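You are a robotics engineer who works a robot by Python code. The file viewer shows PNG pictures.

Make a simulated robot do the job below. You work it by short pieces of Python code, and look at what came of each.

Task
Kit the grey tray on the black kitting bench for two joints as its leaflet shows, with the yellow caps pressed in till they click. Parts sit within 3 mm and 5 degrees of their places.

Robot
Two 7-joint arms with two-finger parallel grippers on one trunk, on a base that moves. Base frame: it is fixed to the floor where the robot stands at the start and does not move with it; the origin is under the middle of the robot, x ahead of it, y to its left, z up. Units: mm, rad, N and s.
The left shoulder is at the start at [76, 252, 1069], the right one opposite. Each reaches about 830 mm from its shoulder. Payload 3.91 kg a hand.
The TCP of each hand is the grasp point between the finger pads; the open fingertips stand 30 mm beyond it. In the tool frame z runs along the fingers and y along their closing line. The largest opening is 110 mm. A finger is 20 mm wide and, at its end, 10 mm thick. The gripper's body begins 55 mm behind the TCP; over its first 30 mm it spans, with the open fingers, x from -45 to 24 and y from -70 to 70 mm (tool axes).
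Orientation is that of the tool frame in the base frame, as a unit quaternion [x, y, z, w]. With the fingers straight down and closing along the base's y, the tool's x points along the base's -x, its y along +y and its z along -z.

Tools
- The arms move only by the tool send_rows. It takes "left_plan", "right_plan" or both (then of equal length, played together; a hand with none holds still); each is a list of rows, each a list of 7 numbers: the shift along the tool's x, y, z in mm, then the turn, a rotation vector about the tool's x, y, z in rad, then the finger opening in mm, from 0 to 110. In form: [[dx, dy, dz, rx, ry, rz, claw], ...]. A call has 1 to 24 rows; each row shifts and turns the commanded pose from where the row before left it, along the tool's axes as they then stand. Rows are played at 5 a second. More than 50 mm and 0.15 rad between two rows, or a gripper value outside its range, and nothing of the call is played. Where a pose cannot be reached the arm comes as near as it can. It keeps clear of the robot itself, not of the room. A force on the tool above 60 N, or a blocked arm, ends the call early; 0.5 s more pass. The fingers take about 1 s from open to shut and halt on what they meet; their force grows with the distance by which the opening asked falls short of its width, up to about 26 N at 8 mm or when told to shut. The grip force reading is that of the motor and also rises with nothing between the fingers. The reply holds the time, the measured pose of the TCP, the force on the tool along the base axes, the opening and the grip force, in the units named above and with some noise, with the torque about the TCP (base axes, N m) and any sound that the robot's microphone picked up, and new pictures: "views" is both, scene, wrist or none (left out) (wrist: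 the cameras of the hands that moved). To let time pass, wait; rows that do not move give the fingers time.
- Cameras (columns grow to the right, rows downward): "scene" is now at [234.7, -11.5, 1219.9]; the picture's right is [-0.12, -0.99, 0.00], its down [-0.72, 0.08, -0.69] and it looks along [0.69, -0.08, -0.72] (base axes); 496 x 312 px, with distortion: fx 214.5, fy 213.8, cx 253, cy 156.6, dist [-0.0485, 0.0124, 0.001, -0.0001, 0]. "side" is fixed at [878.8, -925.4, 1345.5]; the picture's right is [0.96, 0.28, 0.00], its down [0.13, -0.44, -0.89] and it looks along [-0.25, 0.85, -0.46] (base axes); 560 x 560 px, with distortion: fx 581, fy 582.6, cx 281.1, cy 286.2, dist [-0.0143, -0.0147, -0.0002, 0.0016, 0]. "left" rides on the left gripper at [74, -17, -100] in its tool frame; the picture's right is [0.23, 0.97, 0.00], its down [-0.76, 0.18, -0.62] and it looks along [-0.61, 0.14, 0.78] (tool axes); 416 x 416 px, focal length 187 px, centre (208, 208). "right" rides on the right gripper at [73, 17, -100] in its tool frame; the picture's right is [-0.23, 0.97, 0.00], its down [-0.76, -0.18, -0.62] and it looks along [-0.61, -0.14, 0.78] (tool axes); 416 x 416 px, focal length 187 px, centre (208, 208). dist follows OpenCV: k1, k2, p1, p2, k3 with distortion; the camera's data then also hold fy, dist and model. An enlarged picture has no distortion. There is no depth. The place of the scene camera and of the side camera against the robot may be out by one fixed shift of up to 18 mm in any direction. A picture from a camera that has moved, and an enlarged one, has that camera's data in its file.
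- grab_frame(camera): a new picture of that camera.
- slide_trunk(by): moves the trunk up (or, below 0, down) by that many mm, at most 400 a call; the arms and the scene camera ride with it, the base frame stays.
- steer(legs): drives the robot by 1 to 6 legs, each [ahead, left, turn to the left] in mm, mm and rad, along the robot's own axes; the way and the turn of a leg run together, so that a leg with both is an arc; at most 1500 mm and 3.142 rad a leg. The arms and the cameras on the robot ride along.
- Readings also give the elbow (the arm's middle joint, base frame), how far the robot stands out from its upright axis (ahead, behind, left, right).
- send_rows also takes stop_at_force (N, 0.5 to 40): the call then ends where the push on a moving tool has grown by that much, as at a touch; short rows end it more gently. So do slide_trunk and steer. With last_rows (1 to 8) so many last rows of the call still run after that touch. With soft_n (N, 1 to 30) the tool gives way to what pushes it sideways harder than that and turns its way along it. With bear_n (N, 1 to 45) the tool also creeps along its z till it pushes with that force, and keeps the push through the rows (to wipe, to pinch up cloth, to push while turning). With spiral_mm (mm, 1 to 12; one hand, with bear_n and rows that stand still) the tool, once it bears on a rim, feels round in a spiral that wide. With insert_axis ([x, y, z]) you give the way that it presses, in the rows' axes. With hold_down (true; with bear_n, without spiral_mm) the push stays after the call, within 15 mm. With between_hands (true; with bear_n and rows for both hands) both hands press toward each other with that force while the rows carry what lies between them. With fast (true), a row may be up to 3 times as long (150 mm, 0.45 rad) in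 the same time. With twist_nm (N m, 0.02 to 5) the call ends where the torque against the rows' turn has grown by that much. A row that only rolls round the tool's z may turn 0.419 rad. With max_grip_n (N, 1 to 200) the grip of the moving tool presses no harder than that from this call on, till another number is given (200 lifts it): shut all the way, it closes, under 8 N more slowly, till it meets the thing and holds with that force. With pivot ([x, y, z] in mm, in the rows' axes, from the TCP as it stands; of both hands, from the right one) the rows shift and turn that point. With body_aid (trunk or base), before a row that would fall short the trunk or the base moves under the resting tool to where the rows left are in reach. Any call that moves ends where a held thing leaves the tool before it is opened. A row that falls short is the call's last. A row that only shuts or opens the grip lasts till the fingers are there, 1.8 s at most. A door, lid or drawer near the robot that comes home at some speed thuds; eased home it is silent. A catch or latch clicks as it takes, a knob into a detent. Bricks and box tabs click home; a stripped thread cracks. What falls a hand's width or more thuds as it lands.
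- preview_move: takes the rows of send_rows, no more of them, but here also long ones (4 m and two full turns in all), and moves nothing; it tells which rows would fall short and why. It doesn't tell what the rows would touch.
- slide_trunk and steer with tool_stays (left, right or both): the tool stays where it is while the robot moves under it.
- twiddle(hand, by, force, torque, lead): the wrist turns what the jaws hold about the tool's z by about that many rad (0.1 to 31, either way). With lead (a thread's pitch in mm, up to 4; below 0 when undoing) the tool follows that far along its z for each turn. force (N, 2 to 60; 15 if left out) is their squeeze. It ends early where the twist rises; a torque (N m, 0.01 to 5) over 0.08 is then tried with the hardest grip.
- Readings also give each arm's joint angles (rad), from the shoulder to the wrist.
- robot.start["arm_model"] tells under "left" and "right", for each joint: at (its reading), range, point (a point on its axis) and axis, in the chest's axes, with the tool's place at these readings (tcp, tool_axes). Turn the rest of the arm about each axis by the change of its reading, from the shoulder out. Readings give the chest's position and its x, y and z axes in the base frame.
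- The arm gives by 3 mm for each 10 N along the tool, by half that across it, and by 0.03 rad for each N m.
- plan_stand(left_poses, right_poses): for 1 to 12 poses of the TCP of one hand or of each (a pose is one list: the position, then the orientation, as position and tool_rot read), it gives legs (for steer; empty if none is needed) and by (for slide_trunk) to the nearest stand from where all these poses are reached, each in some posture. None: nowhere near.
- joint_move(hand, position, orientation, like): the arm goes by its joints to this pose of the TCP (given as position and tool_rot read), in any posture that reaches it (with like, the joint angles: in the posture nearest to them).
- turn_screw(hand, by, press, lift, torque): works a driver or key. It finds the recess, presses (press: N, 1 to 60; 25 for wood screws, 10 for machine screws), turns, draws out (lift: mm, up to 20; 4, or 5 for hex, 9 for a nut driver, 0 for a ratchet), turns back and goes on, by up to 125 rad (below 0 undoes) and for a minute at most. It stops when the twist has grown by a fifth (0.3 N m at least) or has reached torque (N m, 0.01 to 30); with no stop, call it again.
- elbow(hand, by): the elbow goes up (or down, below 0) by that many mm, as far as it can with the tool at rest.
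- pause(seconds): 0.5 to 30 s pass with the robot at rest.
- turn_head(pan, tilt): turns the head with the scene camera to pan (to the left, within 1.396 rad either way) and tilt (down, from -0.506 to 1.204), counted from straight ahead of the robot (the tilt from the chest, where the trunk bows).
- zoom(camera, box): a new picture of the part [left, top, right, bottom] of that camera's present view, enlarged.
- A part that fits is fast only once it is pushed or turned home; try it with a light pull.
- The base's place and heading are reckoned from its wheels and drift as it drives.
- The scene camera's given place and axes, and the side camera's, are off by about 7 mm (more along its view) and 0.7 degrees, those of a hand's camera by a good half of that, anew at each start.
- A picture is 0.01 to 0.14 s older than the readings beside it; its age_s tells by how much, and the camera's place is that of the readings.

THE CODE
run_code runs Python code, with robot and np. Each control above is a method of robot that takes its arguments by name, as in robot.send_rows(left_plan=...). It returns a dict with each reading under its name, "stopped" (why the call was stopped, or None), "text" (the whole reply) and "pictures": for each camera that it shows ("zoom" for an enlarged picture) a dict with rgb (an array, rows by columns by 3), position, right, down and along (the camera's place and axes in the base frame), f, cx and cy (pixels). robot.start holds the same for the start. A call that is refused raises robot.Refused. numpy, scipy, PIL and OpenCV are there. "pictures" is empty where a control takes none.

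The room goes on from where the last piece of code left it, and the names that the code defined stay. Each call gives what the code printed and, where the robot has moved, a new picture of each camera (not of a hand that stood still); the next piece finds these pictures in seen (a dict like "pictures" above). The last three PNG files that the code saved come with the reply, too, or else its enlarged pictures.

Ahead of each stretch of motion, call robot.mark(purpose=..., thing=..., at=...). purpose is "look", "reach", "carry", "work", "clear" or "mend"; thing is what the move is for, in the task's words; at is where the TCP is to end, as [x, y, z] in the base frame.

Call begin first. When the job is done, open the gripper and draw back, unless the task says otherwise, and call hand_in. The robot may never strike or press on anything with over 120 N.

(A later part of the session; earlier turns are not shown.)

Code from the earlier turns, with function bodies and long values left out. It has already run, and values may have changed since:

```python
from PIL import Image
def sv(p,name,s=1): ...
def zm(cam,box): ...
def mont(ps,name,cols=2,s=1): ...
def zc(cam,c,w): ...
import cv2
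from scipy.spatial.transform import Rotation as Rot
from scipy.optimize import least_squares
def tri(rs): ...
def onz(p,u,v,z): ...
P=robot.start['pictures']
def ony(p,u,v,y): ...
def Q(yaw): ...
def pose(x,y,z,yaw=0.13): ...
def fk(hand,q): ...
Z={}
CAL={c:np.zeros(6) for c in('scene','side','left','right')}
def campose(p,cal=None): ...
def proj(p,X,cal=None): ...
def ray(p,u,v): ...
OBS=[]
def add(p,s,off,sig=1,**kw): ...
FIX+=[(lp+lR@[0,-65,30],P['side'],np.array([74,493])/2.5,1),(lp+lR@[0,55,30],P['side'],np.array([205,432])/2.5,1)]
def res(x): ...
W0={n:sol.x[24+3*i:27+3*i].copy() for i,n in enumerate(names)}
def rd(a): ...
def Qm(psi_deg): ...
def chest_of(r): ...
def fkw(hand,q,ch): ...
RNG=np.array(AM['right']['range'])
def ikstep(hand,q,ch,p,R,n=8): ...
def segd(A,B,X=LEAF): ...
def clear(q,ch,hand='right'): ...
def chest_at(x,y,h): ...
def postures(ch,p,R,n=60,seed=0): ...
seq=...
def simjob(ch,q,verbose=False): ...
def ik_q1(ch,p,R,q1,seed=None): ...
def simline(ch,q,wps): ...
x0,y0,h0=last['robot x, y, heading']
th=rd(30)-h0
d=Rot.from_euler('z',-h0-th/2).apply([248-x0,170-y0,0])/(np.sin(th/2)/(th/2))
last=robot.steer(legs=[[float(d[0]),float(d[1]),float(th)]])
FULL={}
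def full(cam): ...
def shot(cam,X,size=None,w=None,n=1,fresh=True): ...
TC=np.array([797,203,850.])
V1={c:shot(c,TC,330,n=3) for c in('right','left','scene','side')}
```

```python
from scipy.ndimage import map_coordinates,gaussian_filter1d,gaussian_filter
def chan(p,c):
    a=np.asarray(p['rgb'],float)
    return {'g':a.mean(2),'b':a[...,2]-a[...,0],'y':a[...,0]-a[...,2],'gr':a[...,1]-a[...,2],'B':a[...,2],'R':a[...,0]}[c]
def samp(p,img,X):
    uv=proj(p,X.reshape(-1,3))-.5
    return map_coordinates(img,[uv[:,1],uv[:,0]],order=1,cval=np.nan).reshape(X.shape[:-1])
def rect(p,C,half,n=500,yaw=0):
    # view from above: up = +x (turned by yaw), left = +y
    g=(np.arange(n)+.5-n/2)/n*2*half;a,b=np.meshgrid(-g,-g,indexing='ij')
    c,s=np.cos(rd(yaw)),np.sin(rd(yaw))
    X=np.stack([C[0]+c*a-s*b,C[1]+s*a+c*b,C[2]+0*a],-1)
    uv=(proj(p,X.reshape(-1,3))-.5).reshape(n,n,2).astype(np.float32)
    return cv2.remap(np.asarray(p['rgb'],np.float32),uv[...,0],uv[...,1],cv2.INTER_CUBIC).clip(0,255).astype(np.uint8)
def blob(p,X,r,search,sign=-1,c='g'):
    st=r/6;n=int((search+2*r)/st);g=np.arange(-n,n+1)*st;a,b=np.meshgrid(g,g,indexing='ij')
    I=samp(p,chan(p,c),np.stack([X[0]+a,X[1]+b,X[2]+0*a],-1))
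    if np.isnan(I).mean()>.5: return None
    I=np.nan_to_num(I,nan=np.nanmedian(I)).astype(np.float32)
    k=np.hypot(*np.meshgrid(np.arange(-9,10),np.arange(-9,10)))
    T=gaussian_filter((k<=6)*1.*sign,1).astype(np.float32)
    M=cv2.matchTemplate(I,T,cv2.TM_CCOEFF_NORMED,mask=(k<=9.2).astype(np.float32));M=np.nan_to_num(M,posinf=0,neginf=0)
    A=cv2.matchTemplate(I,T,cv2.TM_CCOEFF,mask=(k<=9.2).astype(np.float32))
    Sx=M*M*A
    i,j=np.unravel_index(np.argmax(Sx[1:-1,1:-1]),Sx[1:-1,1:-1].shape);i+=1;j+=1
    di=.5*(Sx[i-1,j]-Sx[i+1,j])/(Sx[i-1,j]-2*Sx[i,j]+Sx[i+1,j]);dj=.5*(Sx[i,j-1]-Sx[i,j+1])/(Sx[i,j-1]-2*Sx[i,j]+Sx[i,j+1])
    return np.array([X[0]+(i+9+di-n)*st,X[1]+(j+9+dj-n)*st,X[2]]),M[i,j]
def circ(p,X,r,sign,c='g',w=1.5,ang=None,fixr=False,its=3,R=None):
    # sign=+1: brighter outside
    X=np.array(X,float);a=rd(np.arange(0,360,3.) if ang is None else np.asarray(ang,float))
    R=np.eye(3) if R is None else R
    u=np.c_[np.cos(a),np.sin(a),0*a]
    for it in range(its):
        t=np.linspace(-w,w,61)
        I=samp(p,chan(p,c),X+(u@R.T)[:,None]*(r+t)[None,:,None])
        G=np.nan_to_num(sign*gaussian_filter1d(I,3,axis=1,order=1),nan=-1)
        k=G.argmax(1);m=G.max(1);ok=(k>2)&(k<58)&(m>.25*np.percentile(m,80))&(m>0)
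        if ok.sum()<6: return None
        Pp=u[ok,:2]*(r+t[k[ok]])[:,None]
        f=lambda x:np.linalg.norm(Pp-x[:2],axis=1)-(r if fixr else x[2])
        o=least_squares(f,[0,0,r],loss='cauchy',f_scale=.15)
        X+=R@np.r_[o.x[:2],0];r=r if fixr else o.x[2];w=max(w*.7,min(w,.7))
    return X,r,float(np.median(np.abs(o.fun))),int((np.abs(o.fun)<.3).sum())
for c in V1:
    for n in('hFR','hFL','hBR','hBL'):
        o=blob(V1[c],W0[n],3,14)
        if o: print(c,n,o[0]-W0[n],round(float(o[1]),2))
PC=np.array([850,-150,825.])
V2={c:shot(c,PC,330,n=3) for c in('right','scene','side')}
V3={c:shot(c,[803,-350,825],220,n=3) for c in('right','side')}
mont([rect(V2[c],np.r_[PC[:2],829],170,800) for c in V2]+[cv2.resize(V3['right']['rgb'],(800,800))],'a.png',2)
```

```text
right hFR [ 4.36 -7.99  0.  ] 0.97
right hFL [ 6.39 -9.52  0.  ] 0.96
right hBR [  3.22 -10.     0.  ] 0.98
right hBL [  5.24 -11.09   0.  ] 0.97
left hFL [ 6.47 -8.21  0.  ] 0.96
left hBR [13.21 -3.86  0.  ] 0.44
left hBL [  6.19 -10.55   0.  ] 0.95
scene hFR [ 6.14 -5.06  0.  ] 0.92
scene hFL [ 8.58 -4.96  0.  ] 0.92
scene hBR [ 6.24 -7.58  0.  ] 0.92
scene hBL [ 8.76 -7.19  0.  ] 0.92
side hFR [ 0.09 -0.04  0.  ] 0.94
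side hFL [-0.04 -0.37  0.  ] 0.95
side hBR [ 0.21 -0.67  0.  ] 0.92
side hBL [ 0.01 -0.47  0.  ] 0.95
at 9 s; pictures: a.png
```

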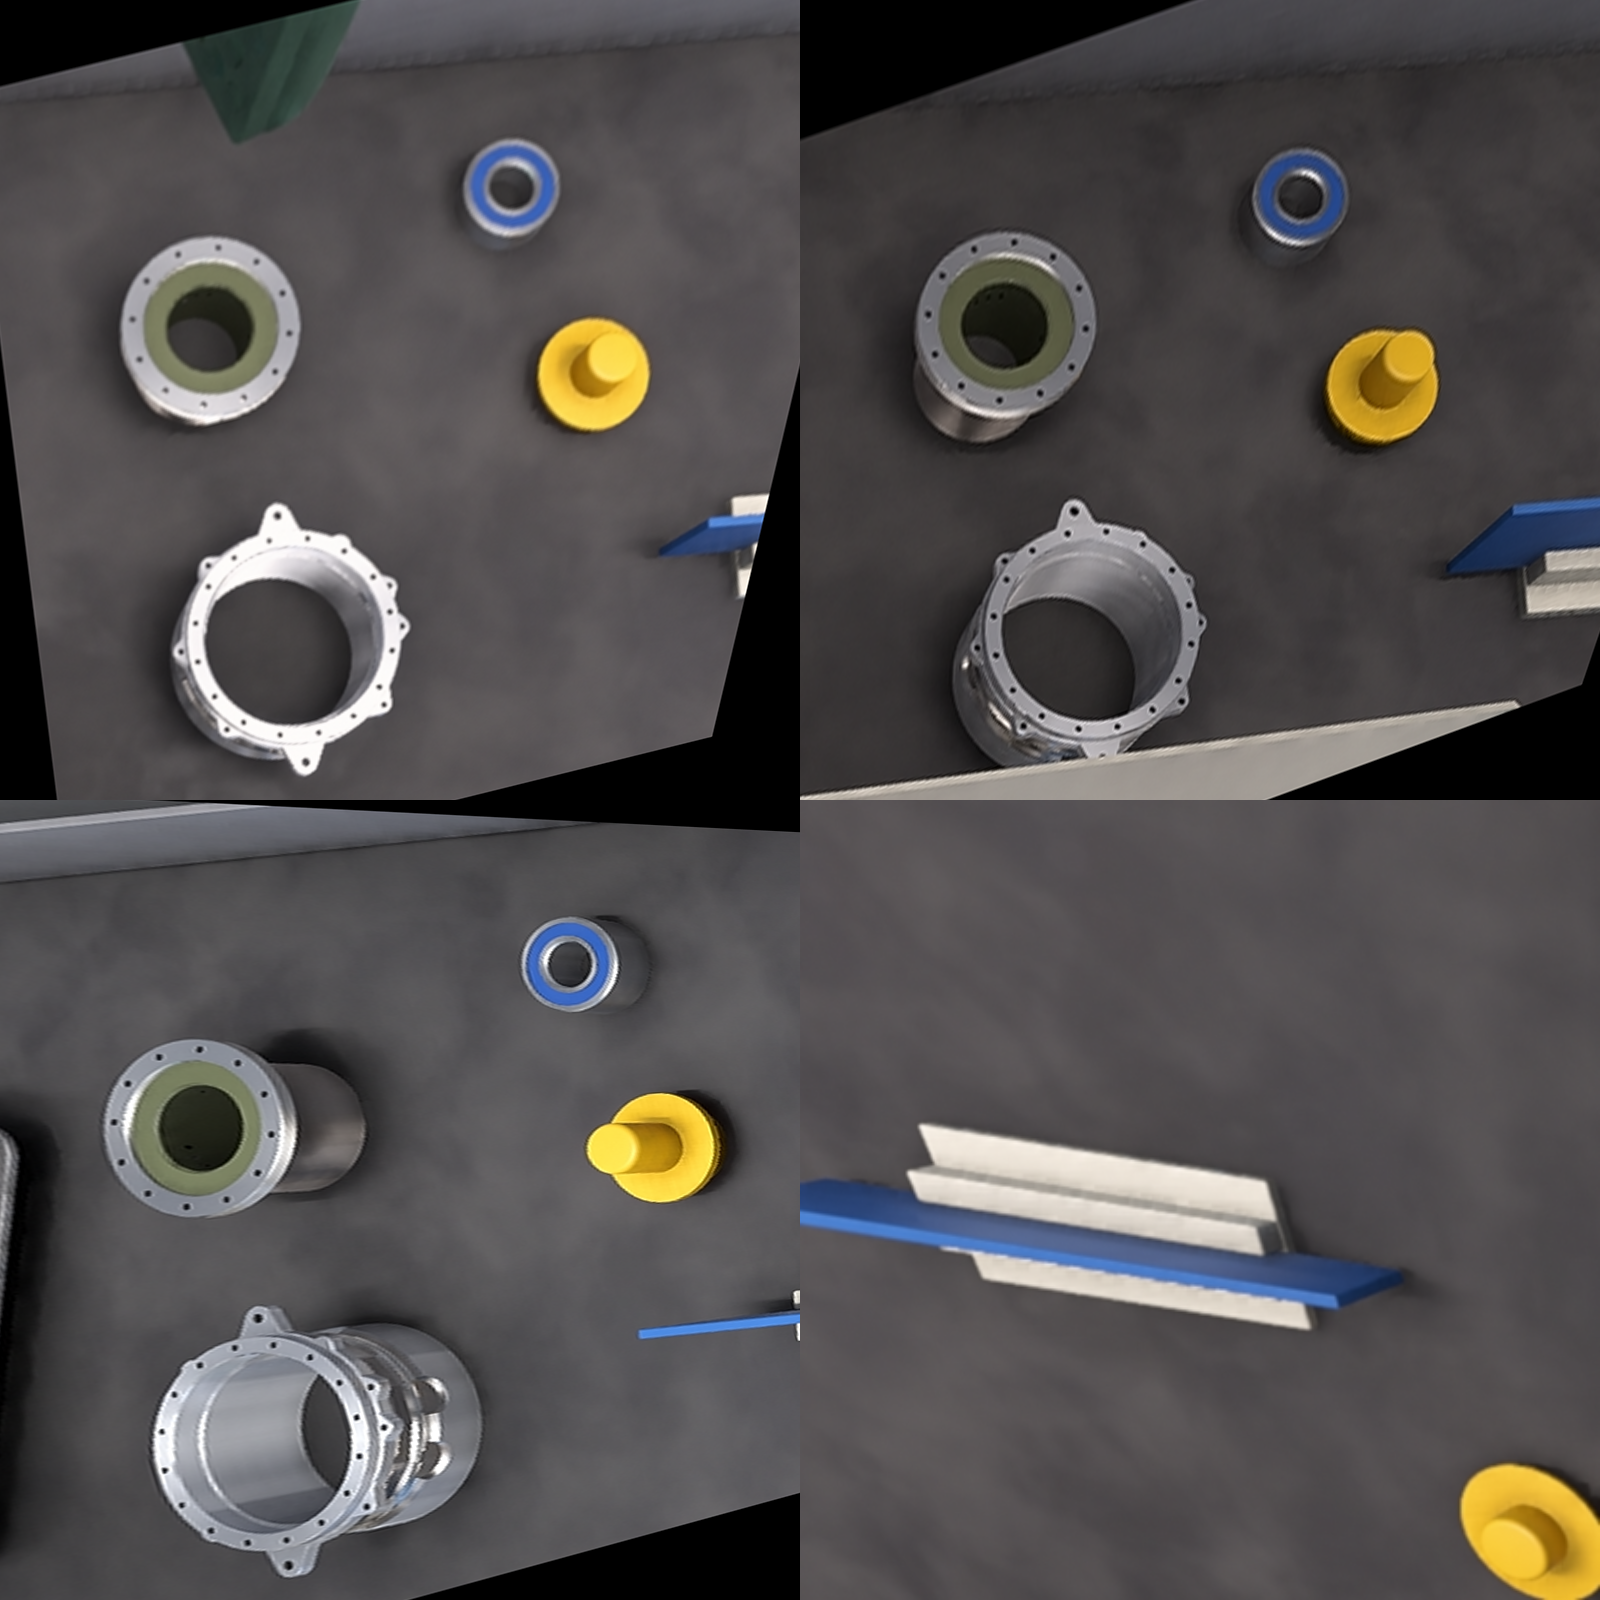

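```python
for p in list(Z.values())+list(P.values()):
    p['old']=True
    if p['cam']=='scene': p['cam']='scene0'
CAL['scene0']=CAL['scene'].copy();CAL['T']=np.zeros(6)
def campose(p,cal=None):
    cal=cal or CAL;c=cal[p['cam']]
    if '_R' not in p:
        U,_,Vt=np.linalg.svd(np.array([p['right'],p['down'],p['along']]).T);p['_R']=U@Vt
    R=p['_R']
    if p.get('pid') in cal: c=c+cal[p['pid']]
    o,R=np.array(p['position'])+R@c[:3],R@cv2.Rodrigues(np.array(c[3:6],float))[0]
    if p.get('old') or p['cam']=='side':
        T=cal['T'];RT=cv2.Rodrigues(np.array(T[3:],float))[0];return RT@o+T[:3],RT@R
    return o,R
W={k:v.copy() for k,v in W0.items()}
W['ringL']=np.array([831,268.6,832]);W['ringR']=np.array([816,131.,832]);W['bear2']=np.array([714.6,421.5,811])
def obs(n,p,X,sig=.4): OBS.append((n,p,proj(p,X)[0],sig))
def holes(p,X,R,n,r,search=2.,ph=None):
    # ring of n holes: returns centre, radius, phase (deg)
    X=np.array(X,float)
    if ph is None:
        a=rd(np.arange(0,360,.5));rr=R+np.linspace(-search,search,9)
        I=np.nanmin(samp(p,chan(p,'g'),X+np.c_[np.cos(a),np.sin(a),0*a][:,None]*rr[None,:,None]),1)
        I=np.nan_to_num(I-np.nanmean(I));ph=np.degrees(np.angle(np.sum(-I*np.exp(1j*n*a))))/n
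    A=rd(ph+np.arange(n)*360/n);got=[]
    for a in A:
        o=blob(p,X+R*np.array([np.cos(a),np.sin(a),0]),r,search)
        if o and o[1]>.7: got.append((a,o[0]))
    if len(got)<3: return None
    aa=np.array([g[0] for g in got]);pp=np.array([g[1][:2] for g in got])
    o=least_squares(lambda x:(x[:2]+x[2]*np.c_[np.cos(aa+x[3]),np.sin(aa+x[3])]-pp).ravel(),np.r_[X[:2],R,0],loss='cauchy',f_scale=.2)
    return np.r_[o.x[:2],X[2]],round(o.x[2],2),round(ph+np.degrees(o.x[3]),2),round(float(np.median(abs(o.fun))),2),len(got)
for c in V1:
    p=V1[c];off=[]
    if c in('left','right'):
        for V in(V1,V2,V3):
            if c in V: V[c]['pid']=c+'_1'
    for n in('hFR','hFL','hBR','hBL'):
        o=blob(p,W[n],3,14)
        if o and o[1]>.85: obs(n,p,o[0]);off.append(o[0]-W[n])
    off=np.mean(off,0)
    for n in('ringL','ringR'):
        o=circ(p,W[n]+off,29,+1,w=4);o=circ(p,o[0],o[1],+1,w=1.2);print(c,n,o)
    for n in('pegL','pegR'):
        o=circ(p,W[n]+off,8,-1,w=2.5);print(c,n,o)
for c,off in(('right',(2,-8,0)),('scene',(3,-7,0)),('side',(0,0,0))):
    p=V2[c]
    for n in('eB1','eB2'):
        o=blob(p,W[n]+off,1.7,4);print(c,n,o)
        if o and o[1]>.8 and (c,n)!=('scene','eB1'): obs(n,p,o[0])
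    o=holes(p,W['gearB']+off,33.3,12,1.3,3);print(c,'gear',o);obs('gearB',p,o[0])
    o=circ(p,W['bear1']+off,18,-1,'b',w=4);print(c,'bear',o);obs('bear1',p,o[0])
o=circ(V1['left'],W['bear2']+[7,-8,0],18,-1,'b',w=5);print(o);obs('bear2',V1['left'],o[0])
for c in('right','scene'):
    p=shot(c,o[0],100,n=2)
    if c=='right':p['pid']='right_1'
    o2=circ(p,o[0],18,-1,'b',w=4);print(o2);obs('bear2',p,o2[0])
```

```text
right ringL (array([836.71, 258.83, 832.  ]), np.float64(30.499601942691903), 0.15347372555737948, 92)
right ringR (array([819.71, 122.22, 832.  ]), np.float64(30.459339012596637), 0.11616825097672923, 103)
right pegL (array([749.22, 268.07, 852.48]), np.float64(9.773367839533318), 0.09949759786062629, 100)
right pegR (array([732.45, 132.75, 852.02]), np.float64(9.793918644858008), 0.0990704092375374, 91)
left ringL (array([837.29, 257.76, 832.  ]), np.float64(30.753003501182064), 0.17098360654919276, 82)
left ringR (array([820.14, 119.54, 832.  ]), np.float64(30.843087280897624), 0.2046323237777603, 83)
left pegL (array([750.66, 268.94, 852.48]), np.float64(8.399951396017226), 0.24916954993905982, 64)
left pegR (array([733.14, 130.87, 852.02]), np.float64(8.119422948704877), 0.18021885517161174, 70)
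scene ringL (array([840.25, 262.12, 832.  ]), np.float64(30.919124950720345), 0.1801546778155032, 80)
scene ringR (array([822.73, 124.59, 832.  ]), np.float64(30.92931850409989), 0.13958827205084923, 84)
scene pegL (array([751.02, 272.8 , 852.48]), np.float64(9.699788764723005), 0.12304496860456382, 104)
scene pegR (array([735.62, 135.55, 852.02]), np.float64(8.021200708498268), 0.19703904934907568, 70)
side ringL (array([830.06, 272.62, 832.  ]), np.float64(30.940033766844632), 0.19338322849455025, 71)
side ringR (array([814.71, 135.19, 832.  ]), np.float64(30.912032642673786), 0.12878843114303073, 70)
side pegL (array([744.18, 274.57, 852.48]), np.float64(9.82848322845877), 0.23107338364603436, 68)
side pegR (array([728.78, 139.08, 852.02]), np.float64(9.880593320809934), 0.1699927566955406, 80)
right eB1 (array([ 695.94, -109.83,  829.64]), np.float32(0.96991163))
right eB2 (array([800.48, -97.79, 829.67]), np.float32(0.9544109))
right gear (array([881.95, -69.99, 827.91]), np.float64(33.49), np.float64(-5.19), 0.07, 12)
right bear (array([ 952.24, -206.43,  811.1 ]), np.float64(17.987561234528194), 0.11797206740640398, 99)
scene eB1 (array([ 698.45, -108.19,  829.64]), np.float32(0.6319079))
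scene eB2 (array([802.15, -96.28, 829.67]), np.float32(0.9591045))
scene gear (array([884.35, -68.51, 827.91]), np.float64(33.7), np.float64(-5.33), 0.05, 12)
scene bear (array([ 954.21, -205.32,  811.1 ]), np.float64(18.23655642940079), 0.17289447707361383, 87)
side eB1 (array([ 694.9 , -103.74,  829.64]), np.float32(0.9491162))
side eB2 (array([799.74, -90.82, 829.67]), np.float32(0.945232))
side gear (array([880.41, -60.1 , 827.91]), np.float64(33.62), np.float64(-4.54), 0.07, 12)
side bear (array([ 952.48, -196.38,  811.1 ]), np.float64(18.13791798659296), 0.1247918284155265, 114)
(array([720.6 , 410.41, 811.  ]), np.float64(17.59788167750378), 0.11182487969584187, 105)
(array([720.87, 408.13, 811.  ]), np.float64(17.90837313045125), 0.11535245128688842, 120)
(array([723.19, 413.94, 811.  ]), np.float64(18.206357295820897), 0.062499662942292034, 120)
at 9 s; pictures: 118_zoom.png, 120_zoom.png, 121_zoom.png
```

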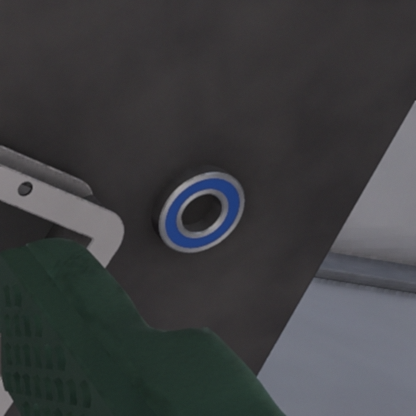

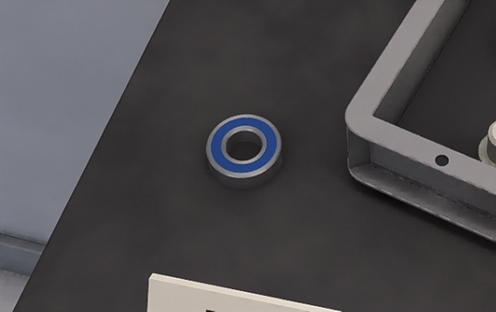

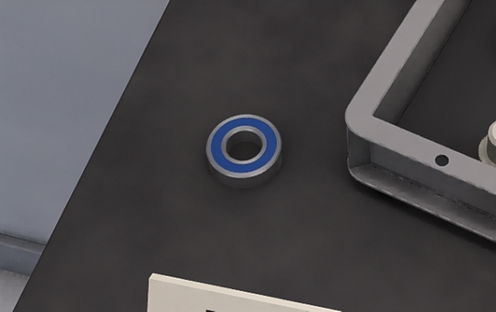

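```python
for k in('parts_l','leaf_l','tray_l'): Z[k]['pid']='left_0'
Z['parts_r']['pid']='right_0'
FIXT=[]   # points known in the new frame
SAMEZ=[('hFR','hFL','hBR','hBL'),('capA','capB'),('gearA','gearB'),('TL','TR'),('eA1','eA2','eB1','eB2'),('bear1','bear2'),('pegL','pegR'),('divL','divR')]
def ba(verbose=True,psig=(.4,.0012)):
    global W
    cnt={}
    for o in OBS: cnt[o[0]]=cnt.get(o[0],0)+1
    names=sorted(n for n in cnt if cnt[n]>1)
    keys=['scene','scene0','side','left','right','T']+sorted({o[1]['pid'] for o in OBS if 'pid' in o[1]})
    for k in keys: CAL.setdefault(k,np.zeros(6))
    groups={}
    for k,p,uv,s in OBS:
        if k in names: groups.setdefault(id(p),[p,[],[],[]]);g=groups[id(p)];g[1].append(names.index(k));g[2].append(uv);g[3].append(s)
    groups=[(p,np.array(i),np.array(u),np.array(s)[:,None]) for p,i,u,s in groups.values()]
    nk=6*len(keys)
    pri={'scene':(12,.012),'scene0':(12,.012),'side':(12,.012),'left':(3,.006),'right':(3,.006)}
    sg=np.concatenate([np.r_[30,30,.3,3e-4,3e-4,.03] if k=='T' else np.repeat(pri.get(k,psig),3) for k in keys])
    def res(x):
        cal={c:x[6*i:6*i+6] for i,c in enumerate(keys)};X=x[nk:].reshape(-1,3)
        r=[((proj(p,X[i],cal)-u)/s).ravel() for p,i,u,s in groups]
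        T=cal['T'];RT=cv2.Rodrigues(T[3:].copy())[0]
        r+=[(proj(p,RT@Xf+T[:3],cal)[0]-uv)/s for Xf,p,uv,s in FIX]
        r+=[f(cal) for f in FIXT]
        r.append([(X[names.index(g[0]),2]-X[names.index(k),2])/.4 for g in SAMEZ for k in g[1:] if k in names and g[0] in names])
        r.append(x[:nk]/sg)
        return np.concatenate(r)
    sol=least_squares(res,np.r_[np.concatenate([CAL[k] for k in keys]),np.concatenate([W[n] for n in names])],loss='soft_l1',f_scale=2,x_scale='jac',max_nfev=25)
    for i,c in enumerate(keys): CAL[c]=sol.x[6*i:6*i+6].copy()
    for i,n in enumerate(names): W[n]=sol.x[nk+3*i:nk+3*i+3].copy()
    sd=np.sqrt(np.diag(np.linalg.inv(sol.jac.T@sol.jac)))
    print('rms',np.sqrt(np.mean(sol.fun**2)).round(2),'max',np.abs(sol.fun).max().round(1))
    if verbose:
        for i,c in enumerate(keys): print(c,CAL[c][:3],np.degrees(CAL[c][3:]),'+-',sd[6*i:6*i+3])
        print({n:W[n].round(1).tolist() for n in names})
    return sol
sol=ba()
fr=full('right')
F1=zm('right',[80,170,160,250]);F2=zm('right',[260,140,340,220]);F1['cam']=F2['cam']='right'
def tool(r,h='right'): return np.array(r[h+'_position'],float),Rot.from_quat(r[h+'_tool_rot']).as_matrix()
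def draw(p,polys,s=2,col=(255,0,0),gain=1):
    im=cv2.resize(np.asarray(p['rgb'],np.float32)*gain,None,fx=s,fy=s,interpolation=cv2.INTER_CUBIC).clip(0,255).astype(np.uint8)
    for X in polys:
        uv=proj(p,np.array(X))*s-.5
        if len(uv)==1: cv2.drawMarker(im,tuple(int(round(a)) for a in uv[0]),col,cv2.MARKER_CROSS,10)
        else: cv2.polylines(im,[(uv.clip(-2e4,2e4)*16).astype(np.int32)],False,col,1,cv2.LINE_AA,4)
    return im
def fingers(r,h='right'):
    t,R=tool(r,h);o=r[h+'_grip_width']/2;out=[]
    for s in(-1,1):
        out.append(t+np.array([[10,s*o,-40],[10,s*o,30],[-10,s*o,30],[-10,s*o,-40]])@R.T)
        out.append(t+np.array([[10,s*o,30],[10,s*(o+10),30],[10,s*(o+10),0]])@R.T)
    return out
LAST1=last
mont([draw(F1,fingers(last),gain=2),draw(F2,fingers(last),gain=2)],'a.png',2)
```

```text
rms 0.47 max 2.6
scene [ 4.94 -3.97  4.15] [ 0.04 -0.82  0.44] +- [2.53 2.57 2.17]
scene0 [ 2.75 -6.44  3.92] [ 0.02 -0.8   0.54] +- [2.57 2.09 1.78]
side [ 3.4  12.66 -3.24] [-0.38  0.   -0.21] +- [3.75 1.67 2.99]
left [ 1.76 -0.28 -1.33] [ 0.13  0.34 -0.13] +- [2.46 1.26 1.09]
right [ 0.47  2.65 -7.89] [0.21 0.31 0.11] +- [1.89 2.14 1.54]
T [ 2.32  1.61 -0.04] [-0.    0.   -0.74] +- [1.75 2.93 0.3 ]
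left_0 [-0.12 -0.18 -0.06] [ 0.06 -0.03  0.  ] +- [0.39 0.39 0.38]
left_1 [-0.08 -0.03  0.01] [ 0.01 -0.01 -0.02] +- [0.39 0.39 0.39]
right_0 [ 0.   -0.22 -0.  ] [ 0.08  0.   -0.02] +- [0.38 0.41 0.39]
right_1 [ 0.08  0.04 -0.09] [-0.    0.03  0.03] +- [0.39 0.39 0.4 ]
{'BL': [371.4, 307.4, 806.2], 'BR': [428.2, -109.3, 804.8], 'TL': [520.7, 327.3, 1064.6], 'TR': [577.3, -88.0, 1064.7], 'bear1': [952.0, -205.7, 811.1], 'bear2': [720.6, 411.6, 811.0], 'capA': [654.1, -395.5, 824.0], 'capB': [870.6, -242.1, 824.1], 'divL': [793.3, -273.7, 840.0], 'divR': [807.7, -442.4, 840.0], 'eA1': [500.2, -163.8, 829.2], 'eA2': [562.0, -250.3, 829.3], 'eB1': [695.5, -109.4, 829.2], 'eB2': [800.5, -97.3, 829.1], 'gearA': [528.8, -432.6, 827.9], 'gearB': [881.7, -69.1, 828.1], 'hBL': [907.0, 273.0, 857.2], 'hBR': [884.5, 93.6, 857.3], 'hFL': [718.9, 296.7, 857.4], 'hFR': [696.2, 117.4, 857.4], 'pegL': [749.2, 271.1, 852.2], 'pegR': [732.4, 134.0, 852.2], 'tabFL': [340.6, 464.6, 798.6]}
at 9 s; pictures: a.png
```

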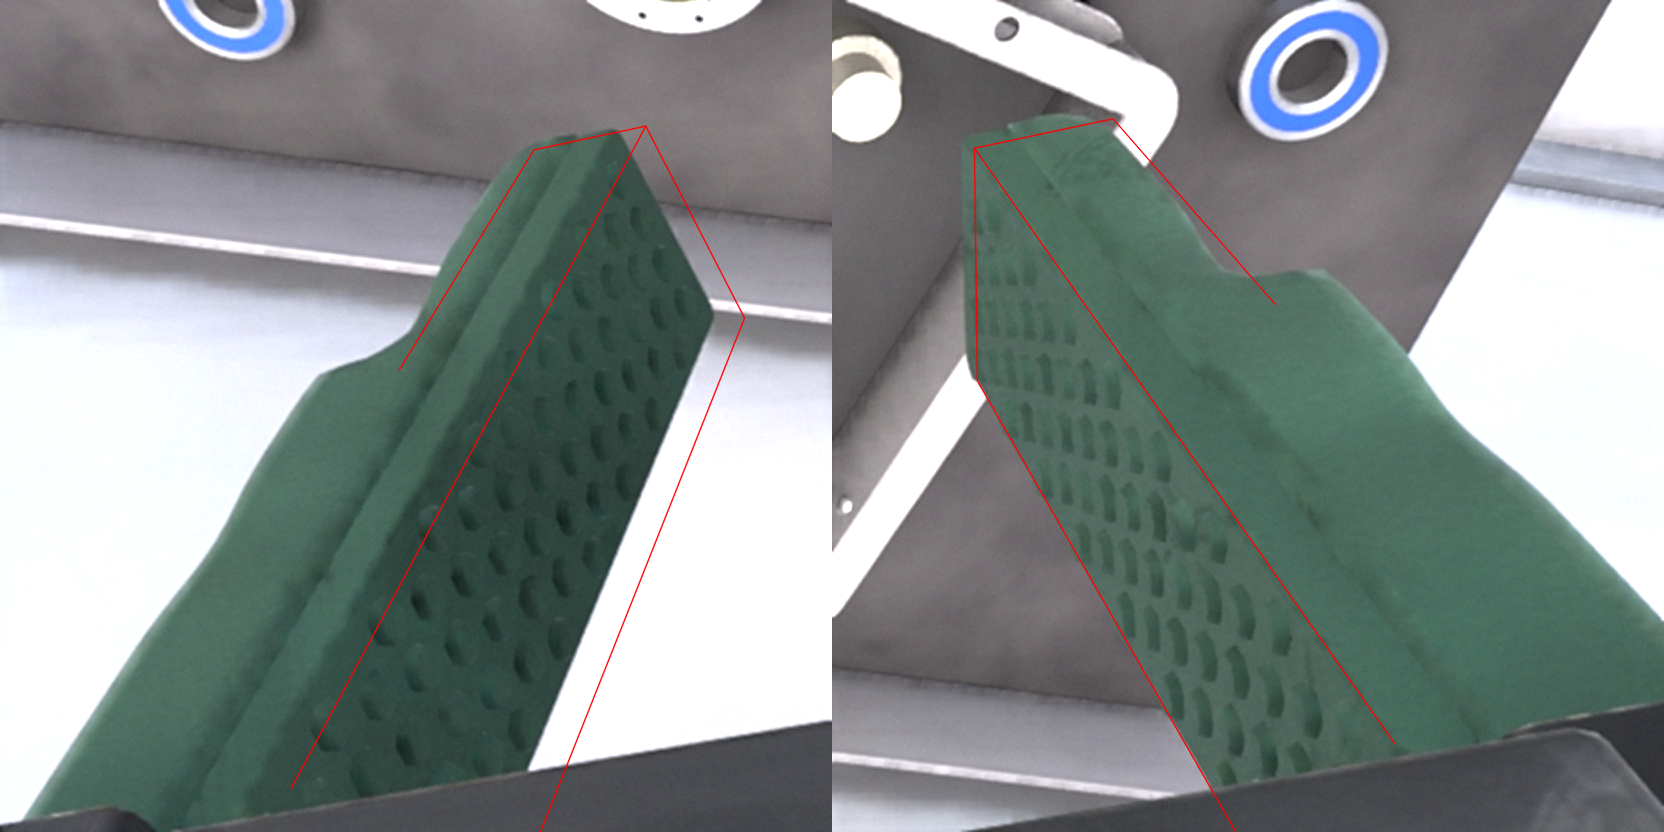

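```python
MT=[]
def addmount(r,p):
    t,R=tool(r);Rc=np.array([p['right'],p['down'],p['along']]).T
    MT.append((R.T@(np.array(p['position'])-t),R.T@Rc))
addmount(robot.start,P['right']);addmount(last,fr)
addmount({'right_position':[353.9,-250.6,1266.1],'right_tool_rot':[0,1,0,0]},Z['parts_r'])
np.set_printoptions(precision=4)
for m in MT: print(m[0],m[1].T.ravel())
np.set_printoptions(precision=2)
def mount():
    U,_,Vt=np.linalg.svd(np.mean([m[1] for m in MT],0));return np.mean([m[0] for m in MT],0),U@Vt
def toolp(p):
    tm,Rm=mount();U,_,Vt=np.linalg.svd(np.array([p['right'],p['down'],p['along']]).T)
    R=U@Vt@Rm.T;return np.array(p['position'])-R@tm,R
def fingres(cal):
    t,R=TF1;out=[]
    for p,s,far,near,e in((F1,-1,(714,314),(617,130),(528,768)),(F2,1,(140,376),(130,136),(381,788))):
        uv=proj(p,t+np.array([[-10,55*s,30],[10,55*s,30],[-10,55*s,-30]])@R.T,cal)
        d=uv[2]-uv[0];d/=np.linalg.norm(d);v=np.array(e)/2-uv[0]
        out+=list((uv[0]-np.array(far)/2)/2)+list((uv[1]-np.array(near)/2)/2)+[(d[0]*v[1]-d[1]*v[0])/2]
    return np.array(out)
TF1=toolp(F1)
FIXT.append(fingres)
sol=ba();print(fingres(CAL))
a,b=np.meshgrid(np.linspace(0,1,30),np.linspace(0,1,15))
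LEAF=W['BR']+a.reshape(-1,1)*(W['BL']-W['BR'])+b.reshape(-1,1)*(W['TR']-W['BR'])
def segd(A,B):
    X=LEAF;t=np.clip((X-A)@(B-A)/np.dot(B-A,B-A),0,1);return np.linalg.norm(X-A-t[:,None]*(B-A),axis=1).min()
ch=chest_of(last)
dv=W['divR']-W['divL'];psiD=np.degrees(np.arctan2(dv[1],dv[0]));DC=(W['divR']+W['divL'])/2;print(psiD,DC,np.linalg.norm(dv))
qn=np.array(last['right_joint angles']);print(fkw('right',qn,ch)[2],last['right_position'])
qh,e=ik_q1(ch,np.r_[DC[:2],905],Qm(psiD),1.85);print(qh,e)
for s in np.linspace(0,1,9):
    pts,_,t,R=fkw('right',qn+(qh-qn)*s,ch);print(t.round(),R[:,2],pts[3].round(),round(clear(qn+(qh-qn)*s,ch)),round(segd(pts[5],t+30*R[:,2])))
print(simline(ch,qn,[(np.array(last['right_position']),26.8),(np.r_[DC[:2],905],psiD)]))
```

```text
[ 72.0017  18.2    -99.2442] [-0.2281  0.9736  0.0015 -0.7635 -0.178  -0.6207 -0.604  -0.1427  0.784 ]
[  74.5265   16.7185 -101.7085] [-0.2257  0.9741  0.0028 -0.763  -0.1751 -0.6222 -0.6056 -0.1425  0.7829]
[  73.7   14.9 -100.6] [-0.228   0.9737  0.0002 -0.7628 -0.1785 -0.6215 -0.6051 -0.1419  0.7835]
rms 0.5 max 2.3
scene [ 4.12 -3.87  5.54] [ 0.03 -0.8   0.44] +- [1.54 2.17 1.43]
scene0 [ 2.33 -6.39  4.74] [-0.   -0.81  0.55] +- [2.08 1.84 1.34]
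side [ 3.27 12.44 -0.94] [-0.37 -0.01 -0.2 ] +- [3.19 1.63 2.47]
left [ 1.8  -0.57 -0.74] [ 0.14  0.36 -0.11] +- [1.77 1.2  0.96]
right [ 1.94  2.81 -6.66] [0.28 0.28 0.11] +- [0.42 0.45 0.4 ]
T [ 2.6   2.4  -0.08] [-0.    0.   -0.74] +- [1.07 2.53 0.29]
left_0 [-0.13 -0.21 -0.04] [ 0.07 -0.03  0.  ] +- [0.39 0.39 0.37]
left_1 [-0.08 -0.01  0.03] [ 0.   -0.01 -0.02] +- [0.39 0.39 0.39]
right_0 [-0.03 -0.23 -0.02] [ 0.08 -0.   -0.02] +- [0.38 0.41 0.39]
right_1 [ 0.06  0.07 -0.18] [-0.01  0.03  0.02] +- [0.39 0.39 0.4 ]
{'BL': [371.8, 308.1, 806.4], 'BR': [428.4, -107.9, 805.1], 'TL': [520.9, 328.0, 1064.4], 'TR': [577.3, -86.7, 1064.5], 'bear1': [951.3, -204.1, 811.2], 'bear2': [720.4, 411.9, 811.1], 'capA': [653.9, -393.4, 824.1], 'capB': [870.0, -240.4, 824.2], 'divL': [792.9, -271.9, 840.0], 'divR': [807.3, -440.3, 840.1], 'eA1': [500.3, -162.3, 829.4], 'eA2': [562.0, -248.5, 829.5], 'eB1': [695.2, -107.9, 829.3], 'eB2': [800.0, -95.9, 829.2], 'gearA': [528.8, -430.5, 828.0], 'gearB': [881.1, -67.7, 828.2], 'hBL': [906.3, 273.6, 857.4], 'hBR': [883.8, 94.7, 857.3], 'hFL': [718.6, 297.3, 857.6], 'hFR': [696.0, 118.5, 857.5], 'pegL': [748.8, 271.9, 852.4], 'pegR': [732.0, 135.0, 852.3], 'tabFL': [341.0, 465.1, 798.9]}
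[ 0.84  1.2  -0.64 -1.67  0.53 -0.43 -0.54  0.98 -0.02 -0.99]
-85.10961686934611 [ 800.06 -356.1   840.03] 168.93762150175814
[ 665.45   84.48 1268.56] [665.8, 83.6, 1267.2]
[ 1.85  1.65 -2.1   1.34  1.68 -1.12  1.62] 1.1450898132765412e-07
[ 665.   84. 1269.] [ 0.  0. -1.] [ 543. -197. 1497.] 269 206
[ 735.   -8. 1290.] [ 0.13  0.08 -0.99] [ 505. -253. 1484.] 269 259
[ 776. -114. 1286.] [ 0.22  0.12 -0.97] [ 474. -302. 1454.] 269 283
[ 795. -214. 1249.] [ 0.26  0.15 -0.95] [ 453. -341. 1412.] 269 300
[ 799. -288. 1183.] [ 0.26  0.17 -0.95] [ 445. -368. 1363.] 269 315
[ 797. -331. 1100.] [ 0.21  0.18 -0.96] [ 450. -381. 1314.] 269 329
[ 794. -348. 1018.] [ 0.14  0.17 -0.98] [ 467. -384. 1272.] 265 341
[ 794. -350.  950.] [ 0.06  0.11 -0.99] [ 492. -376. 1242.] 256 347
[ 800. -356.  905.] [-0. -0. -1.] [ 521. -363. 1227.] 245 350
(array([ 0.16,  1.7 , -0.64,  1.34,  1.91, -0.94,  1.57]), 249, np.float64(0.0), np.float64(0.08))
at 9 s; pictures: none, as the robot has not moved
```

```python
LOG=[]
def show(r):
    t,R=tool(r);psi=np.degrees(np.arctan2(-R[1,0],-R[0,0]))
    print('t',r['t'],'tcp',t,'psi %.2f'%psi,'zaxis',np.round(R[:,2],3).tolist(),'F',r['right_contact_force'],'T',r['right_wrist_torque'],'grip',r['right_grip_width'],r['right_grasp_force'])
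    q=np.array(r['right_joint angles']);c=chest_of(r)
    print('  q',q,'elbow',r['right_elbow'],'chest',r['chest position'],'fk',fkw('right',q,c)[2],'clr',round(clear(q,c)),'stopped',r['stopped'])
    std=('t:','left_','right_position','right_tool_rot','right_contact_force','right_wrist_torque','right_grip_width','right_grasp_force','right_joint','right_elbow','trunk travel','robot x','stands out','chest','head pan','stops so far')
    for l in r['text'].split('\n'):
        if not l.startswith(std): print('  >>',l)
def after(r):
    global last,NP
    last=r;NP+=1;show(r);p=full('right');addmount(r,p);LOG.append((r,{k:v for k,v in p.items() if k!='rgb'}))
    print('  from cam',toolp(p)[0])
NP=1
robot.mark(purpose='reach',thing='blue divider',at=[800,-356,851])
after(robot.joint_move(hand='right',position=[800.1,-356.1,905],orientation=[float(a) for a in Q(rd(psiD)).as_quat()],like=[float(a) for a in qh]))
```

```text
t 14.8 tcp [ 799.  -356.2  905.6] psi -85.06 zaxis [-0.0, 0.006, -1.0] F [0.0, -0.9, 0.7] T [-0.03, -0.01, -0.04] grip 110.0 0.0
  q [ 1.73  1.65 -1.99  1.35  1.7  -1.11  1.61] elbow [523.9, -364.7, 1226.7] chest [239.9, 151.1, 1246.2] fk [ 800.17 -355.06  906.6 ] clr 246 stopped None
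  from cam [ 799.7  -356.97  904.65]
at 15 s; pictures: scene, right, side
```

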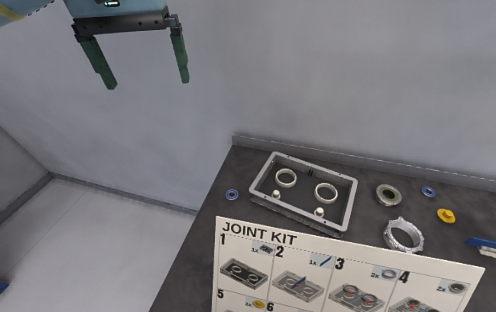

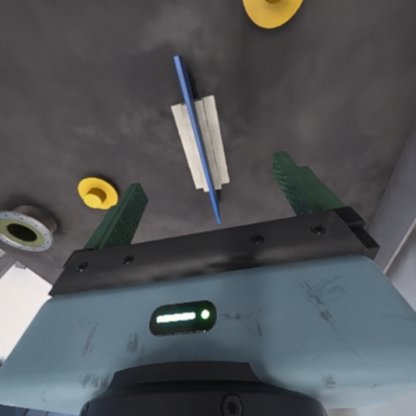

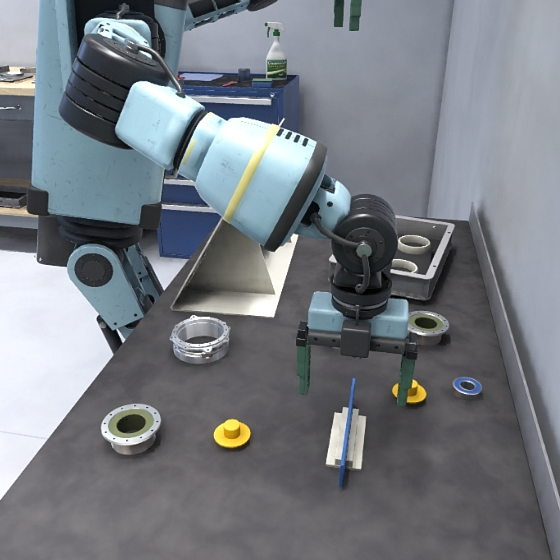

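```python
def rshot(X,size=None,w=None,n=2):
    p=shot('right',X,size,w,n,fresh=False);p['pid']='right_%d'%NP;return p
A=rshot(W['divL'],w=70);B=rshot(W['divR']+[0,15,0],w=70)
Dd=shot('side',[800,-356,845],w=140,n=2)
u=dv/np.linalg.norm(dv);nn=np.array([-u[1],u[0],0])
def divpoly(L_,R_,h=38,t=1.5):
    u=(R_-L_)/np.linalg.norm(R_-L_);nn=np.array([-u[1],u[0],0]);d=np.array([0,0,-h])
    return [[L_+t*nn,R_+t*nn,R_-t*nn,L_-t*nn,L_+t*nn],[L_+t*nn,L_+t*nn+d,R_+t*nn+d,R_+t*nn]]
dp=divpoly(W['divL'],W['divR'])
Cc=rshot(W['capA'],w=70);G=rshot(W['gearA'],w=80);Cb=rshot(W['capB'],w=80)
mont([draw(A,dp),draw(B,dp),draw(Cc,[[W['capA']]]),draw(G,[[W['gearA']]])],'a.png',2)
Image.fromarray(draw(Dd,dp+fingers(last),2.5)).save('b.png')
```

```text
at 15 s; pictures: a.png, b.png
```

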